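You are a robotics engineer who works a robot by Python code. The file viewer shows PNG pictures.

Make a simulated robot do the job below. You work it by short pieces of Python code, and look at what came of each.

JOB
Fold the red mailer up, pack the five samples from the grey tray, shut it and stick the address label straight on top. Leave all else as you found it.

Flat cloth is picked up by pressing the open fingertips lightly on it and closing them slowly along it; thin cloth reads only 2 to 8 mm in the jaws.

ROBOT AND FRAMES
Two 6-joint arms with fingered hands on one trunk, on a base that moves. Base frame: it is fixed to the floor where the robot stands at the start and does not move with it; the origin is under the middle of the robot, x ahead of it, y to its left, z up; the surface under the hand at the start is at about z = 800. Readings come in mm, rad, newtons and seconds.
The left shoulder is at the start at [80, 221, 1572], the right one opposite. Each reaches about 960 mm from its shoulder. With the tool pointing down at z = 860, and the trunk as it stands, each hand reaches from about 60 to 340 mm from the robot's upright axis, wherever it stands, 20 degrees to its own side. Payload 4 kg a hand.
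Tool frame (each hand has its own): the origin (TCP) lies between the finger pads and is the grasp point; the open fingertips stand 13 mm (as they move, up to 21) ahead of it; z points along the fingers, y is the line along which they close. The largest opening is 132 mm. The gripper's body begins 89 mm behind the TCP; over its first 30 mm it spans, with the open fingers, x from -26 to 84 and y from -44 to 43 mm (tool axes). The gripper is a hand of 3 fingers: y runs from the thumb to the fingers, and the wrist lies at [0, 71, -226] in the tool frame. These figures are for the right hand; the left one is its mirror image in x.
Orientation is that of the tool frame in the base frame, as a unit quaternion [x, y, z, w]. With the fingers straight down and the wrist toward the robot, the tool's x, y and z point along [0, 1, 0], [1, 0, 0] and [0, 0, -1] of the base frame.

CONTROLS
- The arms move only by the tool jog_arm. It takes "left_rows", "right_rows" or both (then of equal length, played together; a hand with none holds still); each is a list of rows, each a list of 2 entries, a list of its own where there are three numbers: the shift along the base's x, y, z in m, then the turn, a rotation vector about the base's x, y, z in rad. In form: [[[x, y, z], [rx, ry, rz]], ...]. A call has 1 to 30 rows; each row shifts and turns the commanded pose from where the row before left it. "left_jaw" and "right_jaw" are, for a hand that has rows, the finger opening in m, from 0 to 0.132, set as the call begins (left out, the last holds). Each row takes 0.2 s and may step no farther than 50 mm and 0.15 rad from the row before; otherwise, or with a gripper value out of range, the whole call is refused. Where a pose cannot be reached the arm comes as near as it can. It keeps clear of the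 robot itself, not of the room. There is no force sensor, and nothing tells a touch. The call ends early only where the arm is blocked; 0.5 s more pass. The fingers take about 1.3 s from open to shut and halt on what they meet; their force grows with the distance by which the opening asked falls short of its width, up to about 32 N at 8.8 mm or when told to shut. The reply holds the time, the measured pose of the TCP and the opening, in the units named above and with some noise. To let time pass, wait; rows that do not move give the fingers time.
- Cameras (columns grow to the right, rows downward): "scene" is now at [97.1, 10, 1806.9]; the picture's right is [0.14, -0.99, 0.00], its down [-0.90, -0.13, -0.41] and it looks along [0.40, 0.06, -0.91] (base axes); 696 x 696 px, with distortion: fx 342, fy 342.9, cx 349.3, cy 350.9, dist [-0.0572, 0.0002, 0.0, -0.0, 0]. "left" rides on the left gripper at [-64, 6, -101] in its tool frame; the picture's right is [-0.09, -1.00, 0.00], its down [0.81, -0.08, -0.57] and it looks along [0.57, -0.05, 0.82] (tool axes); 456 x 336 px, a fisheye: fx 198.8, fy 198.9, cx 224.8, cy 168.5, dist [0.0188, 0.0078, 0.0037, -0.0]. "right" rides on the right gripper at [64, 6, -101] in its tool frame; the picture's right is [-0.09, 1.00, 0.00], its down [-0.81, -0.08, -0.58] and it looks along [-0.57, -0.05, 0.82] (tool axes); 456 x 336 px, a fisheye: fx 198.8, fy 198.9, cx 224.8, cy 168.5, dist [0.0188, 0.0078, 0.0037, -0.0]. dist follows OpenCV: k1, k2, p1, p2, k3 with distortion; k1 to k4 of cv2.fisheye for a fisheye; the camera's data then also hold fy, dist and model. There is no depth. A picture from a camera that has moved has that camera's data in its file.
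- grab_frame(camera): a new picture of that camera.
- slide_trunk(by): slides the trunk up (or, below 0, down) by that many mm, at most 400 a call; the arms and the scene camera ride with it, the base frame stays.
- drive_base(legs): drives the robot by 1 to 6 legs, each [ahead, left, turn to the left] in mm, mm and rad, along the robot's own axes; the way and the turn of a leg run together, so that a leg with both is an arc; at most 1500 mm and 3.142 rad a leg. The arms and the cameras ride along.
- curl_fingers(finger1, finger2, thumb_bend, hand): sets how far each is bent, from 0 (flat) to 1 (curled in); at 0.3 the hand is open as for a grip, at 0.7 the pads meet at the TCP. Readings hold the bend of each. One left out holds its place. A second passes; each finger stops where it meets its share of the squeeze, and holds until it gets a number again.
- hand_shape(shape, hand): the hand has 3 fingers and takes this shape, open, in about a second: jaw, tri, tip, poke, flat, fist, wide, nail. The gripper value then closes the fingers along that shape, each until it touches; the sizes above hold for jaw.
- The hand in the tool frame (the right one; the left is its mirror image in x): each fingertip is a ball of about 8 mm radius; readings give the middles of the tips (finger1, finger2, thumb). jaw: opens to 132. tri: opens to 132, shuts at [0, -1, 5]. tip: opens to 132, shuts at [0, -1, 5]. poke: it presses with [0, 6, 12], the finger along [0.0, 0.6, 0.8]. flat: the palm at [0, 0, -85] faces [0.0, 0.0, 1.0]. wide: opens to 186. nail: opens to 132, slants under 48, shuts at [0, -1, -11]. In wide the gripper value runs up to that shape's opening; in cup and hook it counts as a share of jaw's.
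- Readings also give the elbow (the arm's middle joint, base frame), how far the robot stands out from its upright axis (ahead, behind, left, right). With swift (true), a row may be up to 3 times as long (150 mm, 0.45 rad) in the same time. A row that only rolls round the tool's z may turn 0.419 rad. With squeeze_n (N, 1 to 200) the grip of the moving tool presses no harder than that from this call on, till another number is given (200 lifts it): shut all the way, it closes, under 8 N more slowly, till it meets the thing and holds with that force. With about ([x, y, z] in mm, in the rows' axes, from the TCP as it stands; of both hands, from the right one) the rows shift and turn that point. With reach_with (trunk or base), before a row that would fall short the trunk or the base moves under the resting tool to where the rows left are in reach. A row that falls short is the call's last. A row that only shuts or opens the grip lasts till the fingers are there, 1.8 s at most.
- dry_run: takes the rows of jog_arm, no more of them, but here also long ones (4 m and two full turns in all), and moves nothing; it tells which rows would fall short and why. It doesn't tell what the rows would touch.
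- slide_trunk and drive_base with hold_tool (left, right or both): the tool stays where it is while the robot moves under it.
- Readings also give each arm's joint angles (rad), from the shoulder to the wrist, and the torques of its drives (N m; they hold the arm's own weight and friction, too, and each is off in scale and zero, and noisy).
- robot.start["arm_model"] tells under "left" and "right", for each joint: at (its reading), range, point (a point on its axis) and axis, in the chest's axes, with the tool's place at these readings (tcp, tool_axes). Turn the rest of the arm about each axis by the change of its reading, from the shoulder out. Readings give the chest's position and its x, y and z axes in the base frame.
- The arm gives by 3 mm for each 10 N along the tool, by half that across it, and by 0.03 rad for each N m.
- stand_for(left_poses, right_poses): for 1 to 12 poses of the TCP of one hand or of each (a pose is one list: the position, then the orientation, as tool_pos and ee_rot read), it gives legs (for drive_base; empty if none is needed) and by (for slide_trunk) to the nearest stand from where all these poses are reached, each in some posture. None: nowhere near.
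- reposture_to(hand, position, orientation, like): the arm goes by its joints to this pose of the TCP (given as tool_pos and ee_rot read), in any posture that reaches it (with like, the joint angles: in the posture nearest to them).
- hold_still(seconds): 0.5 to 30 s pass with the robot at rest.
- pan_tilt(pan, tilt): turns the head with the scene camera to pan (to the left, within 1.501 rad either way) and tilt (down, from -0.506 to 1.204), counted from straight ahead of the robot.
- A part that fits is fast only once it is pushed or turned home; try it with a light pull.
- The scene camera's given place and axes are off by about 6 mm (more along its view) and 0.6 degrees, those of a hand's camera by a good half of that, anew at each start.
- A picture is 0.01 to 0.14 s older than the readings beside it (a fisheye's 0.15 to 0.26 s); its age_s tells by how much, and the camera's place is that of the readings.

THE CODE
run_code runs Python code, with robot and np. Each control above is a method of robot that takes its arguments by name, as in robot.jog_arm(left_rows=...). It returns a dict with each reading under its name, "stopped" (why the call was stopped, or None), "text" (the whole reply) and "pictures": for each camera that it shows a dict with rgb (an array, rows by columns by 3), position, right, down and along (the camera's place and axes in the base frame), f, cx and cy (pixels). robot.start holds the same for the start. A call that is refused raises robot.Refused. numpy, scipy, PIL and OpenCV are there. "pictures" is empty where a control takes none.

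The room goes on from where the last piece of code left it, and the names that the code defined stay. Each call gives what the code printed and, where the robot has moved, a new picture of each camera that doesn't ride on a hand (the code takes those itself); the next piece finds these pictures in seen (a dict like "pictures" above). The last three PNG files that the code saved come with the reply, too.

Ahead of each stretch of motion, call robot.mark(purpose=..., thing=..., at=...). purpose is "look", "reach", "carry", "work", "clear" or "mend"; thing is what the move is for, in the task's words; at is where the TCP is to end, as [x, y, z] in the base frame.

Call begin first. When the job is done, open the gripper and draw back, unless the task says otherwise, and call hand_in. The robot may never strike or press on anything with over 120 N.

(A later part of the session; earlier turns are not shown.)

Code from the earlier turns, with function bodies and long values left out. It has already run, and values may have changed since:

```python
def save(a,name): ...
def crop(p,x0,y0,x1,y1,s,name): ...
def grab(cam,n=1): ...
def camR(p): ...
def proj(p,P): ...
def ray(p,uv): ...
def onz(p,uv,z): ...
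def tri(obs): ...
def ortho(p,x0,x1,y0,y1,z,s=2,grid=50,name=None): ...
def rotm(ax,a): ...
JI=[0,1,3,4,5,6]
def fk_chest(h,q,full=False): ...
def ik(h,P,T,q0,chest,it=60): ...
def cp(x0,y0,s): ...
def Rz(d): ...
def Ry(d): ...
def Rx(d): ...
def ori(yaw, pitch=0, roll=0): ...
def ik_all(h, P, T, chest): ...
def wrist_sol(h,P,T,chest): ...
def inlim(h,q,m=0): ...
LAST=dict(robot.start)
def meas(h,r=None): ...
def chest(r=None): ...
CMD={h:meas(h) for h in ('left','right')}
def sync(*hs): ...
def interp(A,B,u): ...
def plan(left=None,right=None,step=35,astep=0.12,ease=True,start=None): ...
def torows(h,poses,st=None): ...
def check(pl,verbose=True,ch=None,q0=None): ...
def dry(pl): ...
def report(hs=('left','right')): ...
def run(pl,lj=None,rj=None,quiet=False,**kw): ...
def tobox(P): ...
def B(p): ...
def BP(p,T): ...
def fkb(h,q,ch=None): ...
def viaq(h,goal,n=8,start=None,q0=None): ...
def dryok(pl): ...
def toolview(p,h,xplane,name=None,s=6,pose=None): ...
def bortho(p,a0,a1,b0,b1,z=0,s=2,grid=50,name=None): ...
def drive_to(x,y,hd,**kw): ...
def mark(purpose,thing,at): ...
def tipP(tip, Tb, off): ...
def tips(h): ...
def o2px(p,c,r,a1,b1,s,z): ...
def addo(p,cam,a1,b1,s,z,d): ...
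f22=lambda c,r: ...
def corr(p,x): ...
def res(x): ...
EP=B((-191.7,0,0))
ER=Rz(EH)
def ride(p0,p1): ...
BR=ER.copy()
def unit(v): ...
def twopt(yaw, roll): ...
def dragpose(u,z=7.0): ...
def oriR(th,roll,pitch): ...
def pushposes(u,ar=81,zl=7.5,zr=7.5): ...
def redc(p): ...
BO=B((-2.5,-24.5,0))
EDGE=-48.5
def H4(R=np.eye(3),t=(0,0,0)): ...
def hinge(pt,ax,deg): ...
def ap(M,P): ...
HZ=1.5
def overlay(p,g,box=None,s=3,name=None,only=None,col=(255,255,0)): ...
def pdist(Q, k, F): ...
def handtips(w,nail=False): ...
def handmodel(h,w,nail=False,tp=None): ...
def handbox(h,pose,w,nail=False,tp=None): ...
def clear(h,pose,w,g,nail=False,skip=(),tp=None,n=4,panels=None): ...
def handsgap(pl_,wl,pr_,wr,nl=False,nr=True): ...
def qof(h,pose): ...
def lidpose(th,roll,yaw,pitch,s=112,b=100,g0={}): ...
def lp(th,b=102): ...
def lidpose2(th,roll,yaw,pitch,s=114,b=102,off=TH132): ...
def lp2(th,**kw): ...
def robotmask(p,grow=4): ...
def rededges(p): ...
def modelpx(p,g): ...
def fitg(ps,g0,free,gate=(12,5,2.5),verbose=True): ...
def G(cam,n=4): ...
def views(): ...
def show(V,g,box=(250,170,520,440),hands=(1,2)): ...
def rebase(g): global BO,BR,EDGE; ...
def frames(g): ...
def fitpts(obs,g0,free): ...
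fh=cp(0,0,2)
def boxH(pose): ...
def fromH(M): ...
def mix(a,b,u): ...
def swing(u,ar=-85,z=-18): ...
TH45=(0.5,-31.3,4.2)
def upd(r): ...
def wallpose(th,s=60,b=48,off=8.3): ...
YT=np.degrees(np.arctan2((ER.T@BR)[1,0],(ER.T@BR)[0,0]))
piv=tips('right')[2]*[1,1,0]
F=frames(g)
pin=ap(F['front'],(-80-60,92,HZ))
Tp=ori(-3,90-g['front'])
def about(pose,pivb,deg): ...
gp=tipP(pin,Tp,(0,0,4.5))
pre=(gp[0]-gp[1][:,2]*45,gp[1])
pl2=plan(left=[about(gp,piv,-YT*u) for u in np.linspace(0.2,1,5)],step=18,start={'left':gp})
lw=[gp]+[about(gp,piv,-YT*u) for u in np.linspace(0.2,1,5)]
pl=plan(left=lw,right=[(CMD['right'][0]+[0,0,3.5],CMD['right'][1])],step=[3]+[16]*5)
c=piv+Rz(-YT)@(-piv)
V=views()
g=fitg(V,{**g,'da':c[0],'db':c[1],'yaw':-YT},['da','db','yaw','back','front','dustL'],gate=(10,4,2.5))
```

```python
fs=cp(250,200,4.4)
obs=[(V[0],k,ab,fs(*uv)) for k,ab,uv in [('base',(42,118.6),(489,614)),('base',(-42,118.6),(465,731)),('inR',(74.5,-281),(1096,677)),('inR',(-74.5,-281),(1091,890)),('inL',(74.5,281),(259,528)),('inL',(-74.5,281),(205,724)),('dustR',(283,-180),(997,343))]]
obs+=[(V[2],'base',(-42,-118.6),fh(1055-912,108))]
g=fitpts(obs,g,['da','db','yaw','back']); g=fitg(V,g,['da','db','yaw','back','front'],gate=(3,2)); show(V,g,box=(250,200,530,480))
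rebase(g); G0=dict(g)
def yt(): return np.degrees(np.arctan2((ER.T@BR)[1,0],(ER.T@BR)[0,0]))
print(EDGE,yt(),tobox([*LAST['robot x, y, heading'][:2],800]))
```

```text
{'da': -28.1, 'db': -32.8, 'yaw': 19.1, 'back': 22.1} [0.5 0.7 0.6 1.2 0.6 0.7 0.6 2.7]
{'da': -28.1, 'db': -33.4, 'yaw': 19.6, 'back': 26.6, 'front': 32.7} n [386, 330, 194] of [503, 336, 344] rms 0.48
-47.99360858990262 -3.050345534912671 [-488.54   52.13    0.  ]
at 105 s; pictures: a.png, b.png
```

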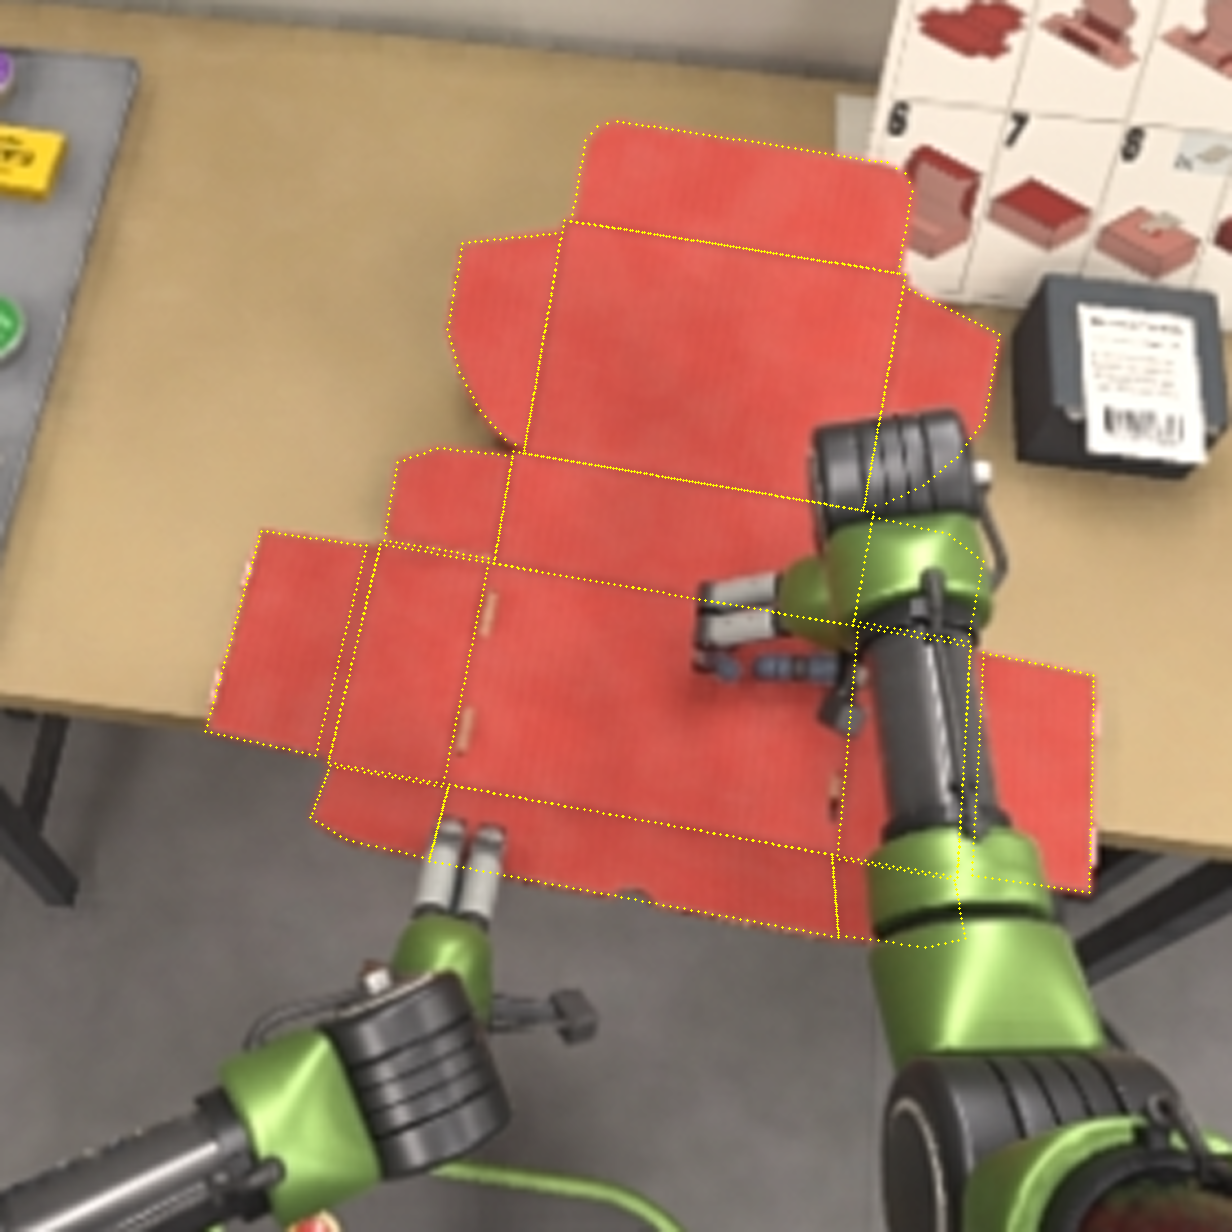

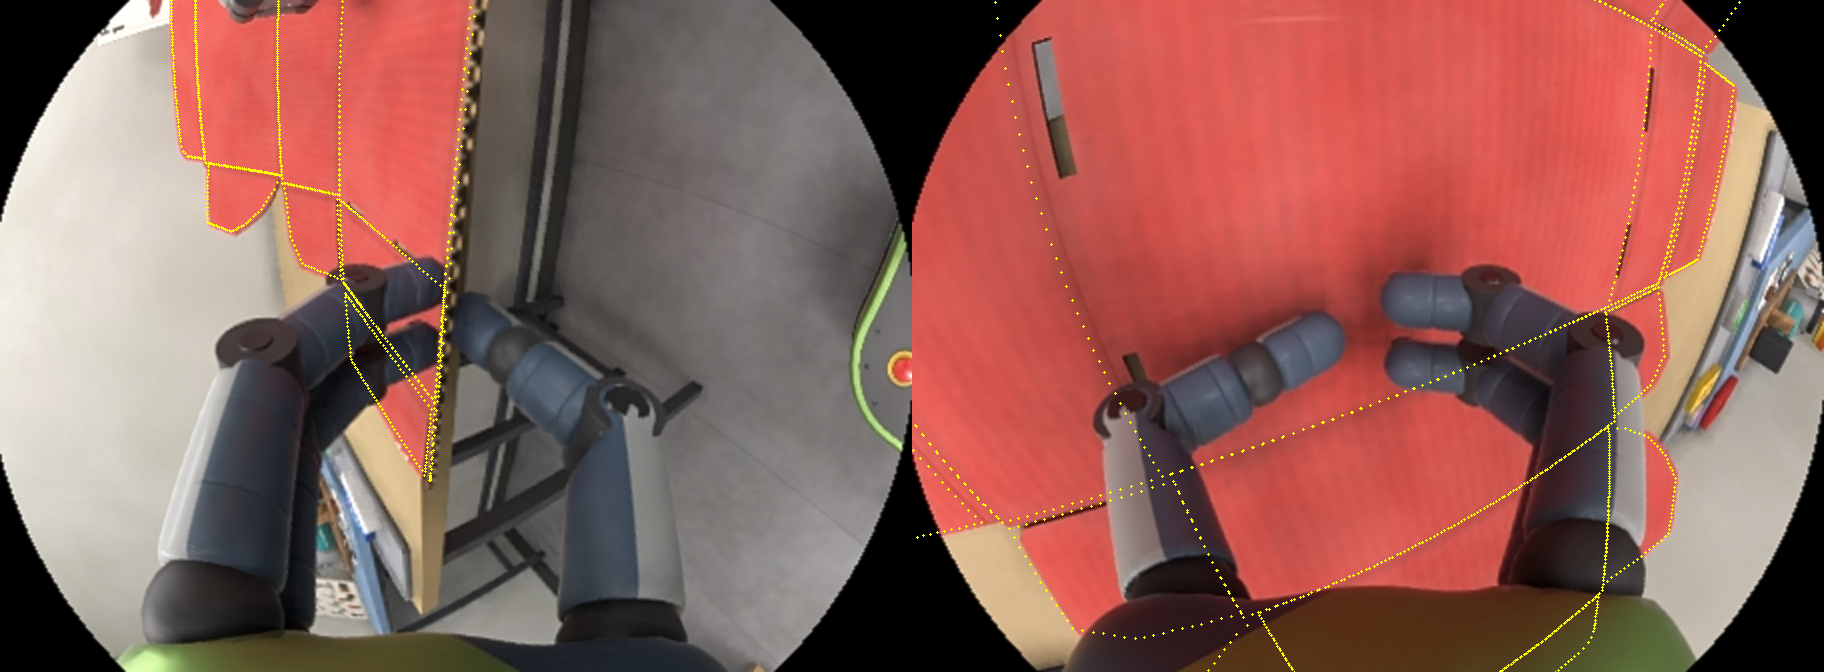

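```python
V=views()
show(V,g)
print(g)
print(CMD)
print(LAST.keys())
```

```text
{'back': 26.573196903364135, 'yaw': 0.0, 'da': 0.0, 'db': 0.0, 'dz': 0, 'roll': 0, 'pitch': 0, 'lid': -0.11312378403674767, 'outR': 0, 'stripR': 0, 'inR': 0, 'outL': 0, 'front': 32.67184454656652, 'dustL': 19.9351237821306, 'dustR': 6.674110478365437, 'tuck': -0.4631967492914392}
{'left': (array([253.06, 136.86, 835.31]), array([[-0.05,  0.52,  0.85],
       [ 1.  ,  0.03,  0.04],
       [ 0.  ,  0.85, -0.52]])), 'right': (array([426.08,  -0.09, 806.81]), array([[-0.99, -0.09, -0.04],
       [-0.1 ,  0.89,  0.44],
       [ 0.  ,  0.44, -0.9 ]]))}
dict_keys(['stopped', 'text', 'clock', 'left_tool_pos', 'left_ee_rot', 'left_gripper_width', 'left_shape', 'left_bend', 'left_fingertips', 'left_joint angles', 'left_joint torques', 'left_elbow', 'right_tool_pos', 'right_ee_rot', 'right_gripper_width', 'right_shape', 'right_bend', 'right_fingertips', 'right_joint angles', 'right_joint torques', 'right_elbow', 'trunk travel left (down, up)', 'robot x, y, heading', 'stands out', 'chest position', 'chest axes', 'head pan, tilt', 'pictures', 'arm_model', "left joints allow a turn about the tool's z of", "right joints allow a turn about the tool's z of"])
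at 105 s; pictures: a.png, b.png
```

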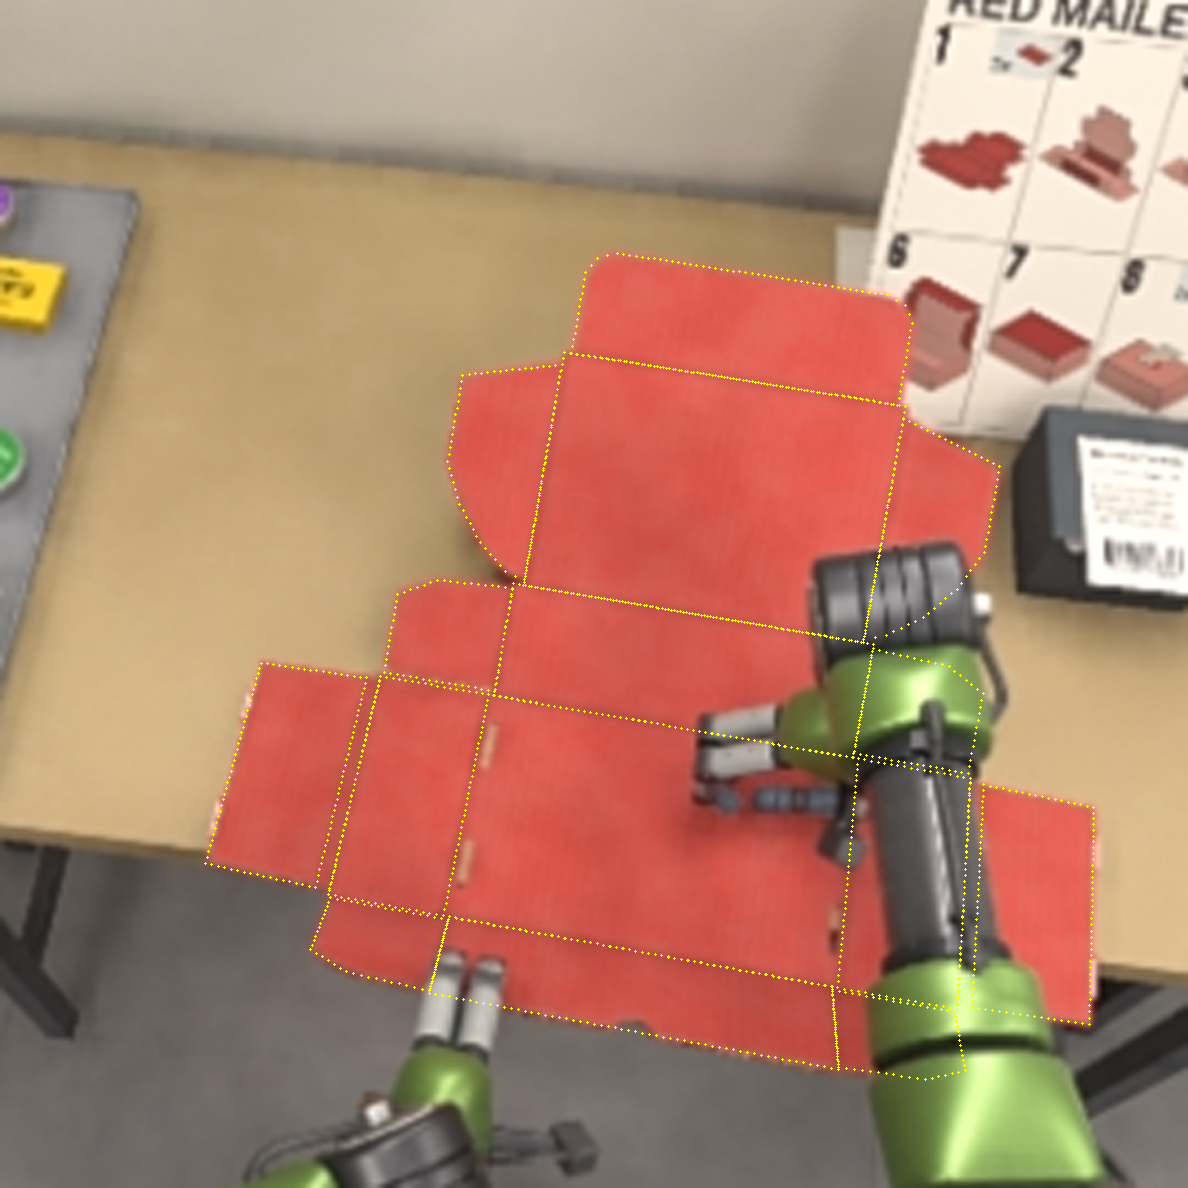

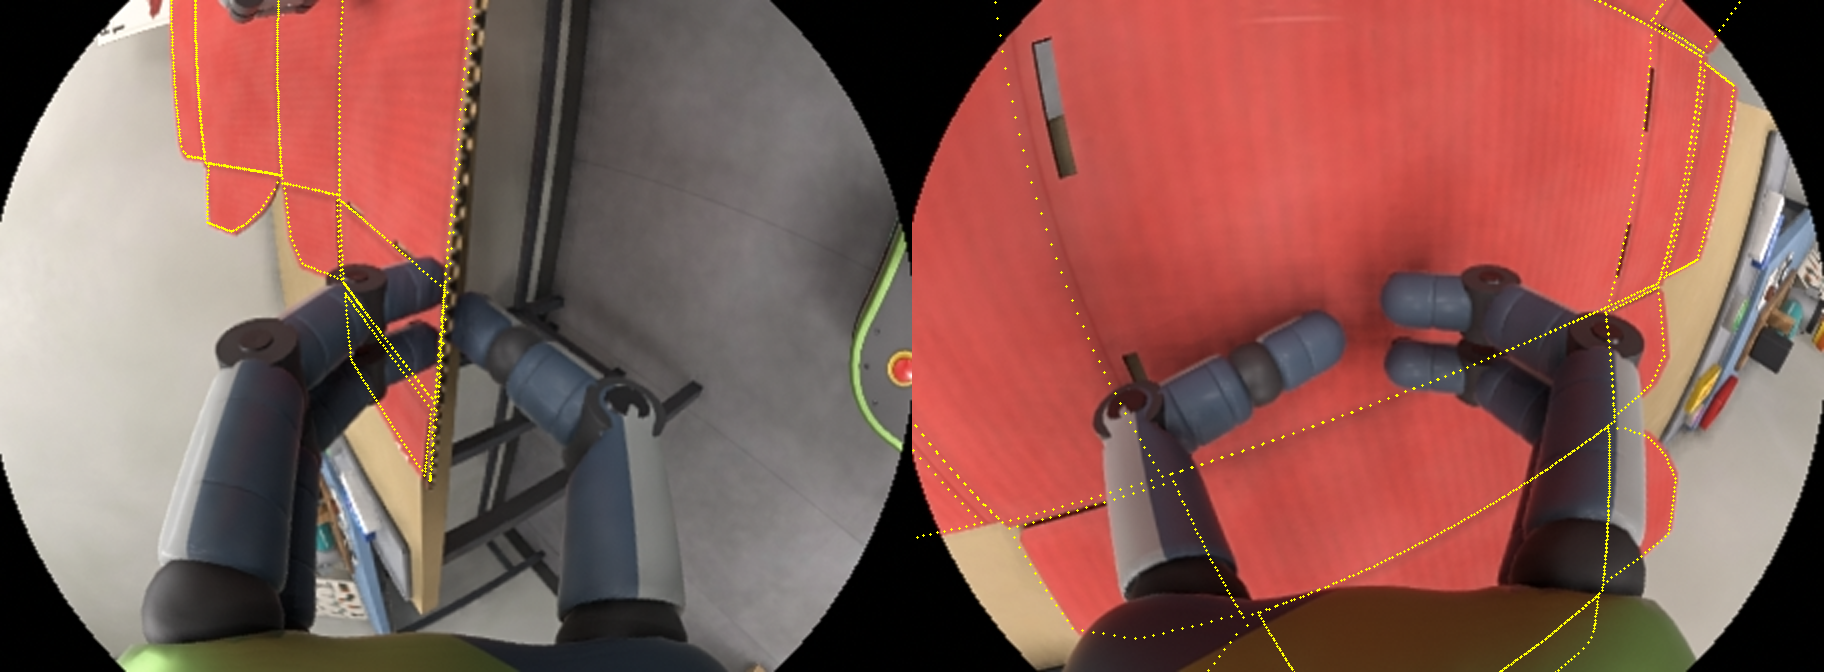

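```python
print(BO,BR,EDGE,yt(),HZ)
```

```text
[392.05  42.85 800.  ] [[ 1.   -0.05  0.  ]
 [ 0.05  1.    0.  ]
 [ 0.    0.    1.  ]] -47.99360858990262 -3.050345534912671 1.5
at 105 s; pictures: none, as the robot has not moved
```

```python
p=G('scene',6)
crop(p,0,0,696,696,1.6,'a.png')
crop(p,440,170,640,310,7,'b.png')
```

```text
at 105 s; pictures: a.png, b.png
```

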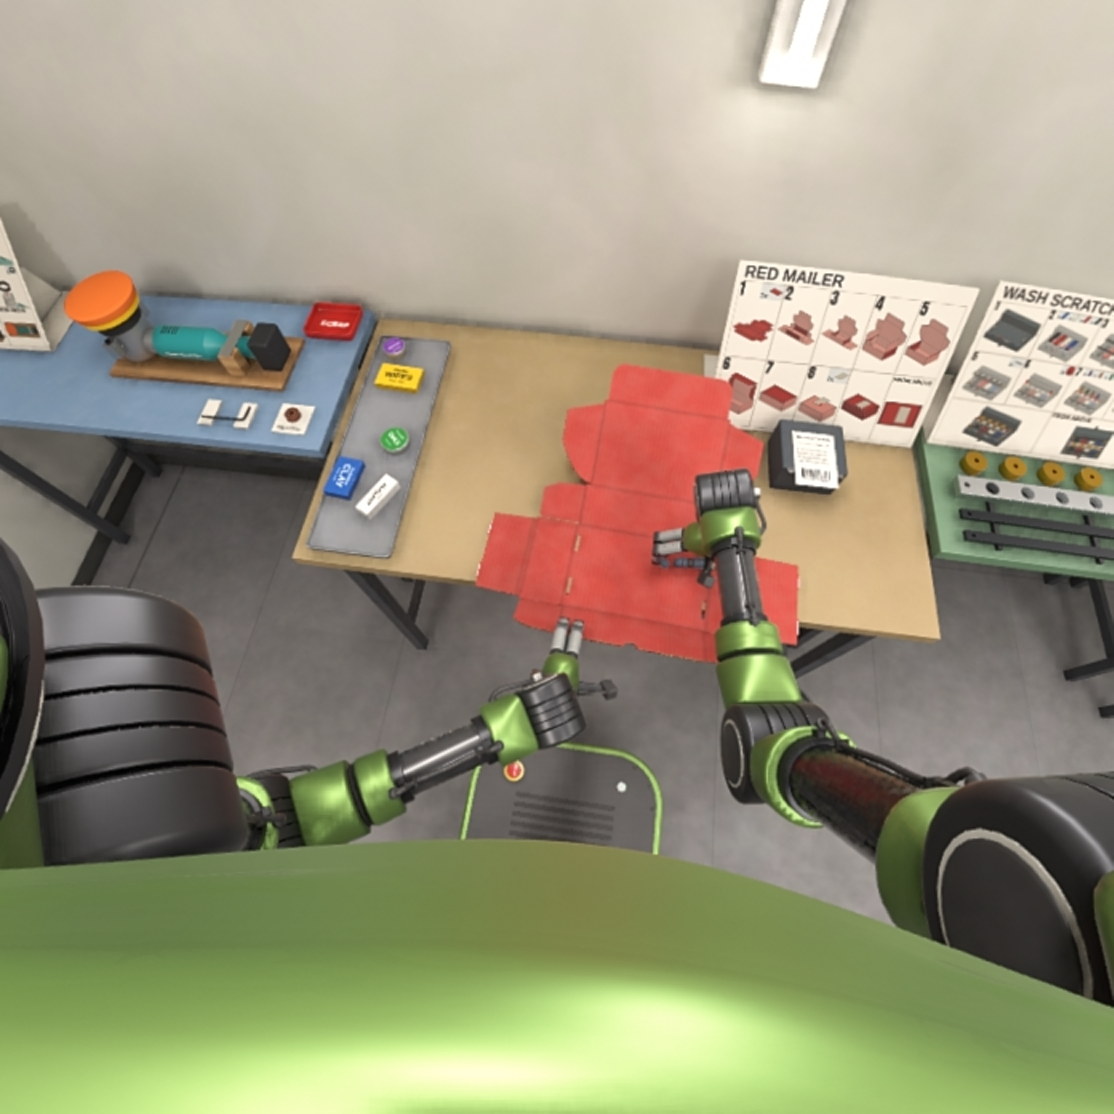

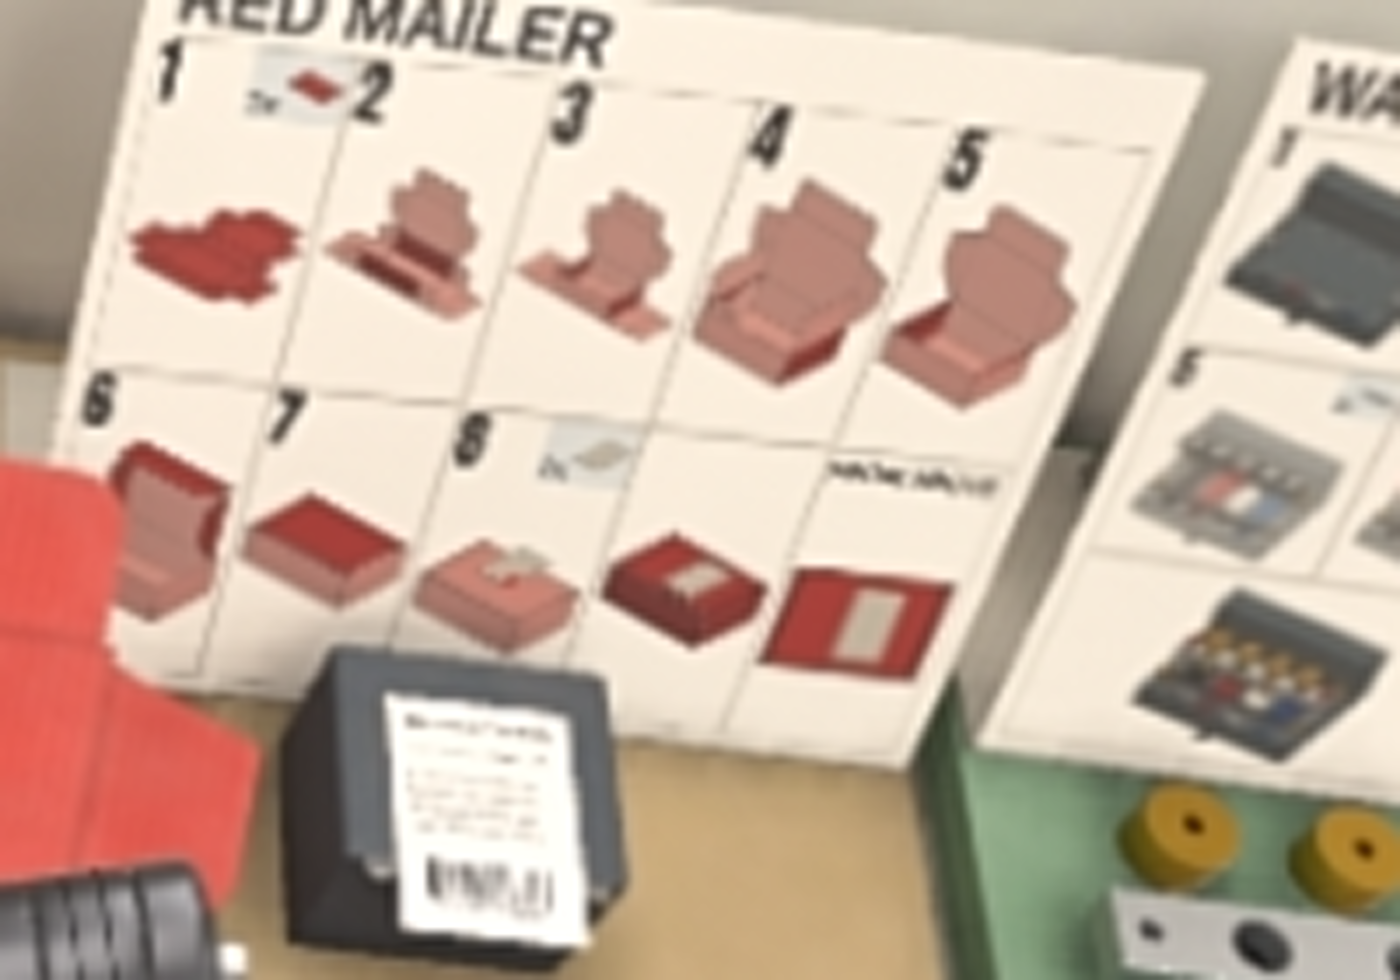

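```python
def lhold(a,b,w,z=11.,yaw=-90,roll=0):
    # three-point stance; tips level
    Tb=Ry(roll)@ori(yaw,0); return tipP((a,b,z),Tb,(0,0,4.5))
def rfront(th,s=58,b=20,roll=None,off=8.5):
    F=frames({'front':th}); tip=ap(F['front'],(-80-s,b,-off))
    roll=np.interp(th,[30,90,175],[84,78,76]) if roll is None else roll
    Tb=Ry(-roll)@ori(90,0)
    return tipP(tip,Tb,(5,0,4.5))
for w,roll in ((90,0),(90,10),(60,10)):
    H=lhold(35,35,w,roll=roll); print(w,roll,qof('left',H)[JI])
    for th in (32,60,90,120,150,175):
        R_=rfront(th); gg={**g,'front':th}
        print(' ',th,clear('left',H,w,gg,skip=(),n=3,panels=['front','back','lid','efL','efR'])[:3],handsgap(H,w,R_,80),clear('right',R_,80,gg,n=3),qof('right',R_)[JI])
```

```text
90 0 [-0.65  0.55  0.77 -0.57 -1.74 -0.95]
  32 [('table/f1tip', 3.0), ('back/f2tip', 24.8), ('lid/f2mid', 89.8)] (111, 'cam', 'f2tip') [('front/f2tip', -9.1), ('efL/f2mid', 36.5), ('base/f1tip', 47.8)] [-1.38 -0.09  1.04 -1.15 -1.97  0.66]
  60 [('table/f1tip', 3.0), ('back/f2tip', 24.8), ('front/cam', 84.0)] (84, 'cam', 'f2tip') [('front/f2tip', -8.8), ('efL/f2mid', 39.2), ('base/f1tip', 45.0)] [-1.31 -0.15  1.23 -1.21 -1.94  0.49]
  90 [('table/f1tip', 3.0), ('back/f2tip', 24.8), ('front/cam', 48.0)] (57, 'cam', 'f2tip') [('front/f2tip', -3.0), ('efL/f2tip', 42.3), ('base/f1tip', 42.9)] [-1.2  -0.17  1.33 -1.25 -1.86  0.35]
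  120 [('table/f1tip', 3.0), ('back/f2tip', 24.8), ('front/cam', 37.7)] (42, 'cam', 'f2tip') [('front/f1tip', -1.6), ('base/f1tip', 38.9), ('efL/f1tip', 42.6)] [-1.1  -0.14  1.31 -1.29 -1.76  0.32]
  150 [('table/f1tip', 3.0), ('back/f2tip', 24.8), ('front/f1mid', 26.8)] (39, 'f1mid', 'thtip') [('front/f1tip', -4.6), ('base/f1tip', 21.4), ('table/f1tip', 24.4)] [-1.02 -0.09  1.2  -1.31 -1.68  0.34]
  175 [('table/f1tip', 3.0), ('front/f1tip', 18.9), ('back/f2tip', 24.8)] (29, 'f1tip', 'thtip') [('front/f1tip', -6.1), ('base/f1tip', -1.3), ('table/f1tip', 1.7)] [-0.98 -0.04  1.07 -1.32 -1.63  0.4 ]
90 10 [-0.61  0.87  0.16 -0.49 -1.57 -0.94]
  32 [('table/f2tip', 0.9), ('back/f2tip', 24.5), ('lid/f2prox', 81.4)] (132, 'cam', 'f2tip') [('front/f2tip', -9.1), ('efL/f2mid', 36.5), ('base/f1tip', 47.8)] [-1.38 -0.09  1.04 -1.15 -1.97  0.66]
  60 [('table/f2tip', 0.9), ('back/f2tip', 24.5), ('lid/f2prox', 81.4)] (105, 'cam', 'f2tip') [('front/f2tip', -8.8), ('efL/f2mid', 39.2), ('base/f1tip', 45.0)] [-1.31 -0.15  1.23 -1.21 -1.94  0.49]
  90 [('table/f2tip', 0.9), ('back/f2tip', 24.5), ('front/cam', 69.8)] (76, 'cam', 'f2tip') [('front/f2tip', -3.0), ('efL/f2tip', 42.3), ('base/f1tip', 42.9)] [-1.2  -0.17  1.33 -1.25 -1.86  0.35]
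  120 [('table/f2tip', 0.9), ('back/f2tip', 24.5), ('front/cam', 53.7)] (58, 'cam', 'f2tip') [('front/f1tip', -1.6), ('base/f1tip', 38.9), ('efL/f1tip', 42.6)] [-1.1  -0.14  1.31 -1.29 -1.76  0.32]
  150 [('table/f2tip', 0.9), ('back/f2tip', 24.5), ('front/f1mid', 31.5)] (44, 'f1mid', 'thtip') [('front/f1tip', -4.6), ('base/f1tip', 21.4), ('table/f1tip', 24.4)] [-1.02 -0.09  1.2  -1.31 -1.68  0.34]
  175 [('table/f2tip', 0.9), ('front/f1tip', 19.4), ('back/f2tip', 24.5)] (31, 'f1tip', 'thtip') [('front/f1tip', -6.1), ('base/f1tip', -1.3), ('table/f1tip', 1.7)] [-0.98 -0.04  1.07 -1.32 -1.63  0.4 ]
60 10 [-0.61  0.87  0.16 -0.49 -1.57 -0.94]
  32 [('table/f2tip', 0.9), ('back/f2tip', 24.5), ('lid/f2prox', 81.0)] (132, 'cam', 'f2tip') [('front/f2tip', -9.1), ('efL/f2mid', 36.5), ('base/f1tip', 47.8)] [-1.38 -0.09  1.04 -1.15 -1.97  0.66]
  60 [('table/f2tip', 0.9), ('back/f2tip', 24.5), ('lid/f2prox', 81.0)] (105, 'cam', 'f2tip') [('front/f2tip', -8.8), ('efL/f2mid', 39.2), ('base/f1tip', 45.0)] [-1.31 -0.15  1.23 -1.21 -1.94  0.49]
  90 [('table/f2tip', 0.9), ('back/f2tip', 24.5), ('front/cam', 69.8)] (76, 'cam', 'f2tip') [('front/f2tip', -3.0), ('efL/f2tip', 42.3), ('base/f1tip', 42.9)] [-1.2  -0.17  1.33 -1.25 -1.86  0.35]
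  120 [('table/f2tip', 0.9), ('back/f2tip', 24.5), ('front/cam', 53.7)] (58, 'cam', 'f2tip') [('front/f1tip', -1.6), ('base/f1tip', 38.9), ('efL/f1tip', 42.6)] [-1.1  -0.14  1.31 -1.29 -1.76  0.32]
  150 [('table/f2tip', 0.9), ('back/f2tip', 24.5), ('front/f1mid', 31.5)] (45, 'f1mid', 'thtip') [('front/f1tip', -4.6), ('base/f1tip', 21.4), ('table/f1tip', 24.4)] [-1.02 -0.09  1.2  -1.31 -1.68  0.34]
  175 [('table/f2tip', 0.9), ('front/f1tip', 19.4), ('back/f2tip', 24.5)] (35, 'f1tip', 'thtip') [('front/f1tip', -6.1), ('base/f1tip', -1.3), ('table/f1tip', 1.7)] [-0.98 -0.04  1.07 -1.32 -1.63  0.4 ]
at 105 s; pictures: none, as the robot has not moved
```

```python
WR=70
def rfrontT(th,yaw=8,w=WR):
    roll=np.interp(th,[30,90,175],[83,78,76]); sp=np.interp(th,[30,120,165],[0,0,1])
    T=Rz(yaw)@Ry(-roll)@ori(90,0); tp=handtips(w)
    from scipy.optimize import brentq
    al=brentq(lambda al:((T@Rz(al))@(np.array(tp[0])-np.array(tp[2])))[2],-30,30)
    return T@Rz(al*sp)
def rfront(th,s=60,b=20,off=8.3,w=WR,extra=0):
    F=frames({'front':th})['front']; Tb=rfrontT(th); tp=np.array(handtips(w))@Tb.T
    L=tp@F[:3,:3]   # panel axes
    loc=np.array([-80-s-L[:,0].min(),b,-off-L[:,2].max()+extra])
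    return BP(ap(F,loc),Tb)
H=lhold(35,30,90,roll=0)
for th in (32,45,60,90,120,140,160,175):
    R_=rfront(th); gg={**g,'front':th}
    print(th,tobox(R_[0]).round(),handsgap(H,90,R_,WR),clear('right',R_,WR,gg,n=4),qof('right',R_)[JI])
# transit
Lp,LT=CMD['left']; Rp,RT=CMD['right']
L1=(Lp-LT[:,2]*32,LT)
Hup=(H[0]+[0,0,45],H[1])
L2=(B((-150,100,120)),BR@ori(-35,40))
L3=(B((-40,70,115)),BR@ori(-75,12))
R0=rfront(32); Rpre=(R0[0]+BR@np.array([-32,0,-14]),R0[1])
R1=(Rp+[0,0,50],RT)
R2=(B((-60,-70,140)),BR@Rz(6)@Ry(-30)@ori(90,12))
R3=(B((-175,-40,110)),BR@Rz(8)@Ry(-62)@ori(90,3))
R4=(Rpre[0]+BR@np.array([-12,-15,30]),Rpre[1])
pl=plan(left=[L1,L2,L3,Hup,(H[0]+[0,0,20],H[1]),(H[0]+[0,0,4],H[1])],right=[CMD['right'],R1,R2,R3,R4,Rpre],step=45,astep=0.14)
check(pl)
for i,(l,r) in enumerate(zip(pl['left'],pl['right'])):
    print(i,handsgap(l,90,r,WR),clear('left',l,90,g,n=1),clear('right',r,WR,g,n=1))
dry(pl)
```

```text
32 [-136.   20.   14.] (123, 'cam', 'f2tip') [('front/f2tip', 0.3), ('base/thtip', 37.4), ('efL/f2mid', 45.1), ('efR/thmid', 68.4)] [-1.39 -0.15  1.05 -1.22 -1.84  0.65]
45 [-129.   20.   26.] (111, 'cam', 'f2tip') [('front/f2tip', 0.3), ('base/thtip', 36.1), ('efL/f2mid', 46.2), ('table/thtip', 67.3)] [-1.36 -0.18  1.15 -1.24 -1.83  0.58]
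60 [-121.   20.   36.] (98, 'cam', 'f2tip') [('front/thtip', 0.3), ('base/thtip', 36.3), ('efL/f2tip', 48.5), ('table/thtip', 64.1)] [-1.32 -0.21  1.23 -1.26 -1.81  0.5 ]
90 [-100.   20.   51.] (74, 'cam', 'f2tip') [('front/thtip', 0.3), ('base/f1tip', 34.4), ('efL/f2tip', 51.1), ('table/thtip', 57.0)] [-1.22 -0.24  1.34 -1.3  -1.74  0.38]
120 [-72.  20.  55.] (54, 'cam', 'f2tip') [('front/thtip', 0.3), ('base/f1tip', 31.0), ('table/f1tip', 42.4), ('efL/f1tip', 51.0)] [-1.11 -0.22  1.35 -1.35 -1.64  0.32]
140 [-54.  20.  48.] (50, 'cam', 'f2tip') [('front/thtip', 0.3), ('base/f1tip', 27.1), ('table/f1tip', 31.3), ('efL/f1tip', 48.9)] [-1.04 -0.2   1.33 -1.33 -1.56  0.35]
160 [-37.  20.  37.] (34, 'f1mid', 'thtip') [('front/thtip', 0.3), ('base/f1tip', 18.5), ('table/f1tip', 21.5), ('efL/f1mid', 46.5)] [-0.98 -0.17  1.28 -1.32 -1.49  0.39]
175 [-30.  20.  23.] (28, 'f1tip', 'thtip') [('front/thtip', 0.3), ('base/f1tip', 5.5), ('table/f1tip', 8.5), ('efL/f1mid', 40.3)] [-0.95 -0.14  1.22 -1.32 -1.46  0.43]
left 21 rows; q end [-0.66  0.56  0.78 -0.57 -1.75 -0.95] min [-1.04 -0.49  0.78 -0.59 -2.01 -1.04] max [-0.56  0.56  2.18 -0.01 -1.28  1.05] maxdq 0.24 BAD [(8, 15), (9, 37), (10, 52), (11, 58), (12, 51), (13, 30), (14, 6)]
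right 21 rows; q end [-1.53 -0.12  0.96 -1.1  -1.92  0.75] min [-1.57 -0.6   0.96 -1.1  -2.   -1.45] max [-0.15  0.17  2.19 -0.24 -1.45  0.75] maxdq 0.32  
0 (151, 'f1tip', 'f1mid') [('front/f2tip', 42.9)] [('table/thmid', -9.2)]
1 (155, 'f1tip', 'f1mid') [('front/thtip', 41.0)] [('table/thtip', -8.6)]
2 (151, 'f1tip', 'f1mid') [('front/thtip', 34.9)] [('base/thtip', -8.8)]
3 (147, 'f1tip', 'f1mid') [('front/thtip', 32.9)] [('base/thtip', -0.5)]
4 (144, 'f1tip', 'f1mid') [('front/thtip', 35.6)] [('base/thtip', 9.3)]
5 (141, 'f1tip', 'f1mid') [('front/thtip', 42.5)] [('base/thtip', 19.0)]
6 (116, 'f2tip', 'f1mid') [('front/thtip', 39.7)] [('base/thtip', 31.8)]
7 (83, 'f2tip', 'f1mid') [('front/thtip', 35.0)] [('base/thtip', 46.6)]
8 (56, 'f1tip', 'f1mid') [('front/thtip', 38.6)] [('base/thtip', 61.5)]
9 (35, 'f1mid', 'f1mid') [('efL/thtip', 49.6)] [('base/thtip', 76.5)]
10 (25, 'f1mid', 'f2mid') [('efL/thtip', 63.4)] [('base/thtip', 91.7)]
11 (22, 'f1mid', 'f2mid') [('efL/thtip', 77.7)] [('front/f1tip', 106.2)]
12 (30, 'f1mid', 'f2tip') [('base/thtip', 85.0)] [('front/f1tip', 99.6)]
13 (52, 'cam', 'f2mid') [('base/thtip', 74.8)] [('front/f1tip', 79.6)]
14 (70, 'cam', 'f2tip') [('base/thtip', 64.7)] [('front/f1tip', 64.6)]
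15 (93, 'cam', 'f2tip') [('base/thtip', 54.5)] [('front/f1tip', 57.7)]
16 (127, 'cam', 'f2tip') [('base/f1tip', 44.5)] [('front/thtip', 56.7)]
17 (135, 'cam', 'f2tip') [('base/f1tip', 35.3)] [('front/thtip', 31.8)]
18 (147, 'cam', 'f2tip') [('base/f1tip', 26.2)] [('front/thtip', 16.0)]
19 (157, 'cam', 'f2tip') [('base/f1tip', 13.7)] [('front/thtip', 23.4)]
20 (158, 'cam', 'f2tip') [('base/f1tip', 4.0)] [('front/f2tip', 30.3)]
left hand would fall short: row 9, 10, 11, 12, 13 (row 9: joint 5 at its end (1 is at the shoulder); short by 6.0 mm and 0.052 rad; no clear posture reaches the last pose from here; it does with the base 0.0 mm ahead and -100.0 to the left; it does with the tool turned by [-0.175, -0.192, 0.0] rad about the base axes; with reach_with the robot looks for a place from which the rows are in reach)
left fingertips at the last pose, as now bent (base frame): [[415.0, 68.0, 816.0], [439.0, 69.0, 817.0], [426.0, 84.0, 817.0]]
right fingertips at the last pose, as now bent (base frame): [[209.0, 65.0, 791.0], [212.0, 66.0, 814.0], [216.0, 38.0, 802.0]]
at 105 s; pictures: scene
```

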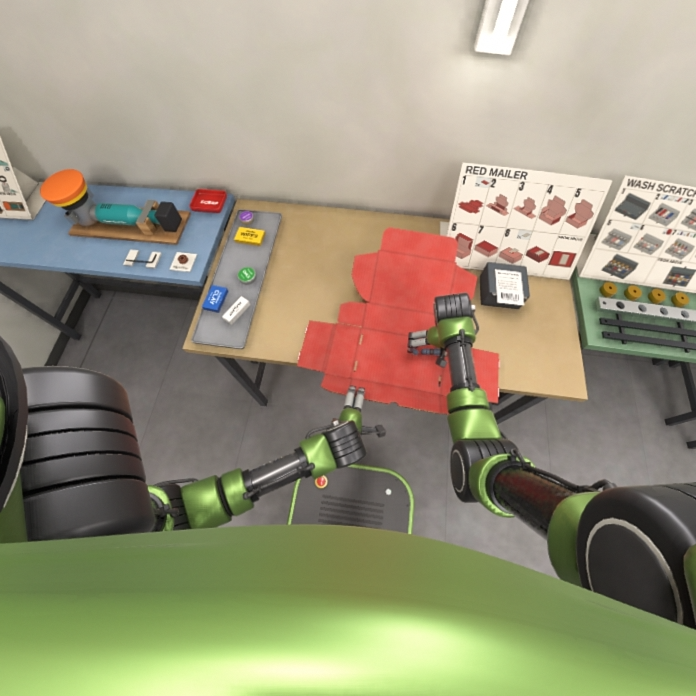

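```python
L1=(Lp-LT[:,2]*35,LT); R1=(Rp+[0,0,45],RT)
pl1=plan(left=[(Lp-LT[:,2]*3,LT),L1],right=[CMD['right'],R1],step=[3,22])
L2=(B((-150,125,115)),BR@ori(-35,56))
L3=(B((-60,100,120)),BR@ori(-75,36))
Hup=(H[0]+[0,0,55],BR@ori(-90,8))
pl2=plan(left=[L2,L3,Hup,(H[0]+[0,0,22],H[1]),(H[0]+[0,0,6],H[1])],right=[R2,R3,R4,Rpre,Rpre],step=45,astep=0.14,start={'left':L1,'right':R1})
full={h:pl1[h]+pl2[h] for h in pl1}
check(full)
for i,(l,r) in enumerate(zip(full['left'],full['right'])):
    print(i,handsgap(l,90,r,WR),clear('left',l,90,g,n=1),clear('right',r,WR,g,n=1))
print(dryok(full))
```

```text
left 22 rows; q end [-0.66  0.55  0.79 -0.57 -1.75 -0.95] min [-1.09 -0.6   0.79 -0.57 -1.93 -1.09] max [-0.33  0.55  2.19  0.07 -1.24  1.09] maxdq 0.31  
right 22 rows; q end [-1.53 -0.12  0.96 -1.1  -1.92  0.75] min [-1.58 -0.6   0.96 -1.1  -2.01 -1.45] max [-0.15  0.17  2.19 -0.24 -1.45  0.75] maxdq 0.23  
0 (136, 'f1tip', 'f1mid') [('front/f2tip', 42.8)] [('table/thmid', -9.2)]
1 (139, 'f1tip', 'f1mid') [('front/f2tip', 42.7)] [('base/thmid', -9.8)]
2 (147, 'f1tip', 'f1mid') [('front/f2tip', 42.6)] [('base/thtip', -7.5)]
3 (156, 'f1tip', 'f1mid') [('front/f2tip', 44.2)] [('base/thtip', 9.2)]
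4 (160, 'f1tip', 'f1mid') [('front/f2tip', 46.0)] [('base/thtip', 17.6)]
5 (150, 'f1tip', 'f1mid') [('front/thtip', 43.3)] [('base/thtip', 28.1)]
6 (132, 'f1tip', 'f1mid') [('front/thtip', 34.2)] [('base/thtip', 49.5)]
7 (117, 'f1tip', 'f1mid') [('front/thtip', 27.8)] [('base/thtip', 71.1)]
8 (108, 'f1tip', 'f1mid') [('front/thtip', 26.9)] [('base/thtip', 93.0)]
9 (105, 'f1tip', 'f1mid') [('efL/thtip', 31.4)] [('front/f1tip', 106.7)]
10 (88, 'f1tip', 'f1mid') [('efL/thtip', 24.7)] [('front/f1tip', 92.6)]
11 (75, 'f1tip', 'f2mid') [('efL/thtip', 23.1)] [('front/f1tip', 78.5)]
12 (71, 'f1tip', 'f2tip') [('efL/thtip', 29.7)] [('front/f1tip', 67.1)]
13 (76, 'f1tip', 'f2tip') [('efL/thtip', 41.4)] [('front/f1tip', 59.8)]
14 (90, 'f1tip', 'f2tip') [('efL/thtip', 53.9)] [('front/f1tip', 57.6)]
15 (112, 'f1tip', 'f2tip') [('efL/thtip', 66.2)] [('front/thtip', 57.1)]
16 (125, 'f1tip', 'f2tip') [('outL/thtip', 66.4)] [('front/thtip', 40.2)]
17 (135, 'cam', 'f2tip') [('base/thtip', 60.0)] [('front/thtip', 25.3)]
18 (151, 'cam', 'f2tip') [('base/thtip', 53.9)] [('front/thtip', 16.2)]
19 (174, 'cam', 'f2tip') [('base/thtip', 48.0)] [('front/thtip', 19.1)]
20 (169, 'f1tip', 'thtip') [('base/thtip', 25.1)] [('front/f2tip', 28.5)]
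21 (159, 'cam', 'f2tip') [('base/f1tip', 6.0)] [('front/f2tip', 30.3)]
True
at 105 s; pictures: scene
```

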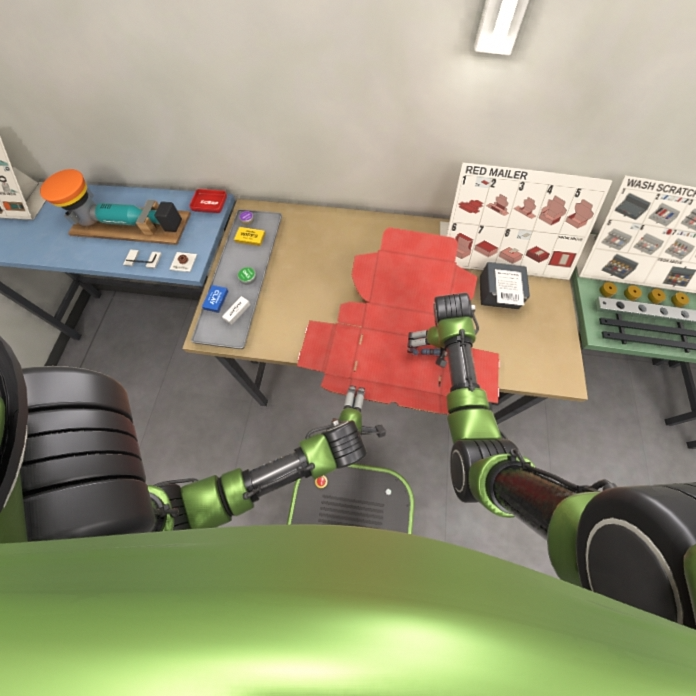

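```python
mark('clear','front wall of the red mailer',L1[0])
pl1={h:[CMD[h]]+p for h,p in pl1.items()}
if run(pl1,lj=90,squeeze_n=200):
    mark('reach','base and front wall of the red mailer',H[0])
    run(pl2,rj=WR)
print(tips('left'),tips('right'),LAST['right_fingertips'])
V=views(); g=fitg(V,g,['da','db','yaw','front','back']); show(V,g)
```

```text
left box [-162.9  101.6   55. ] err [0.9 0.7 1.3] rot [ 0.2 -0.1 -0.1] w 91.7 tq [ 0.04  0.55  6.53 -0.66  0.04  0.03]
right box [ 31.5 -44.   52.6] err [-0.4  0.6  0.8] rot [ 0.   0.3 -0.3] w 11.0 tq [ 0.16 15.78  8.94  0.07 -0.2   0.15]
left box [37.1 30.1 23.5] err [2.1 0.1 2. ] rot [-0.4 -0.3 -0.1] w 91.5 tq [ 0.48 16.12  5.62 -0.57 -0.26 -0.21]
right box [-168.3   20.1    0.5] err [-0.4  0.1  0.9] rot [ 0.3  0.1 -0.1] w 69.9 tq [-0.1   4.74  5.76 -0.64 -0.8   0.27]
[[ 25.71 -23.6   18.46]
 [ 49.52 -23.56  18.1 ]
 [ 37.09  84.28  18.97]] [[-171.53   62.72  -12.14]
 [-168.15   63.27   12.43]
 [-159.2   -23.07    0.3 ]] [[12.4, 42.6, 4.3], [-12.4, 42.8, 4.6], [-0.4, -44.0, 3.1]]
{'da': -0.7, 'db': -0.3, 'yaw': -0.2, 'front': 31.5, 'back': 27.2} n [477, 205, 449] of [589, 253, 487] rms 0.79
at 112 s; pictures: scene, a.png, b.png
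```

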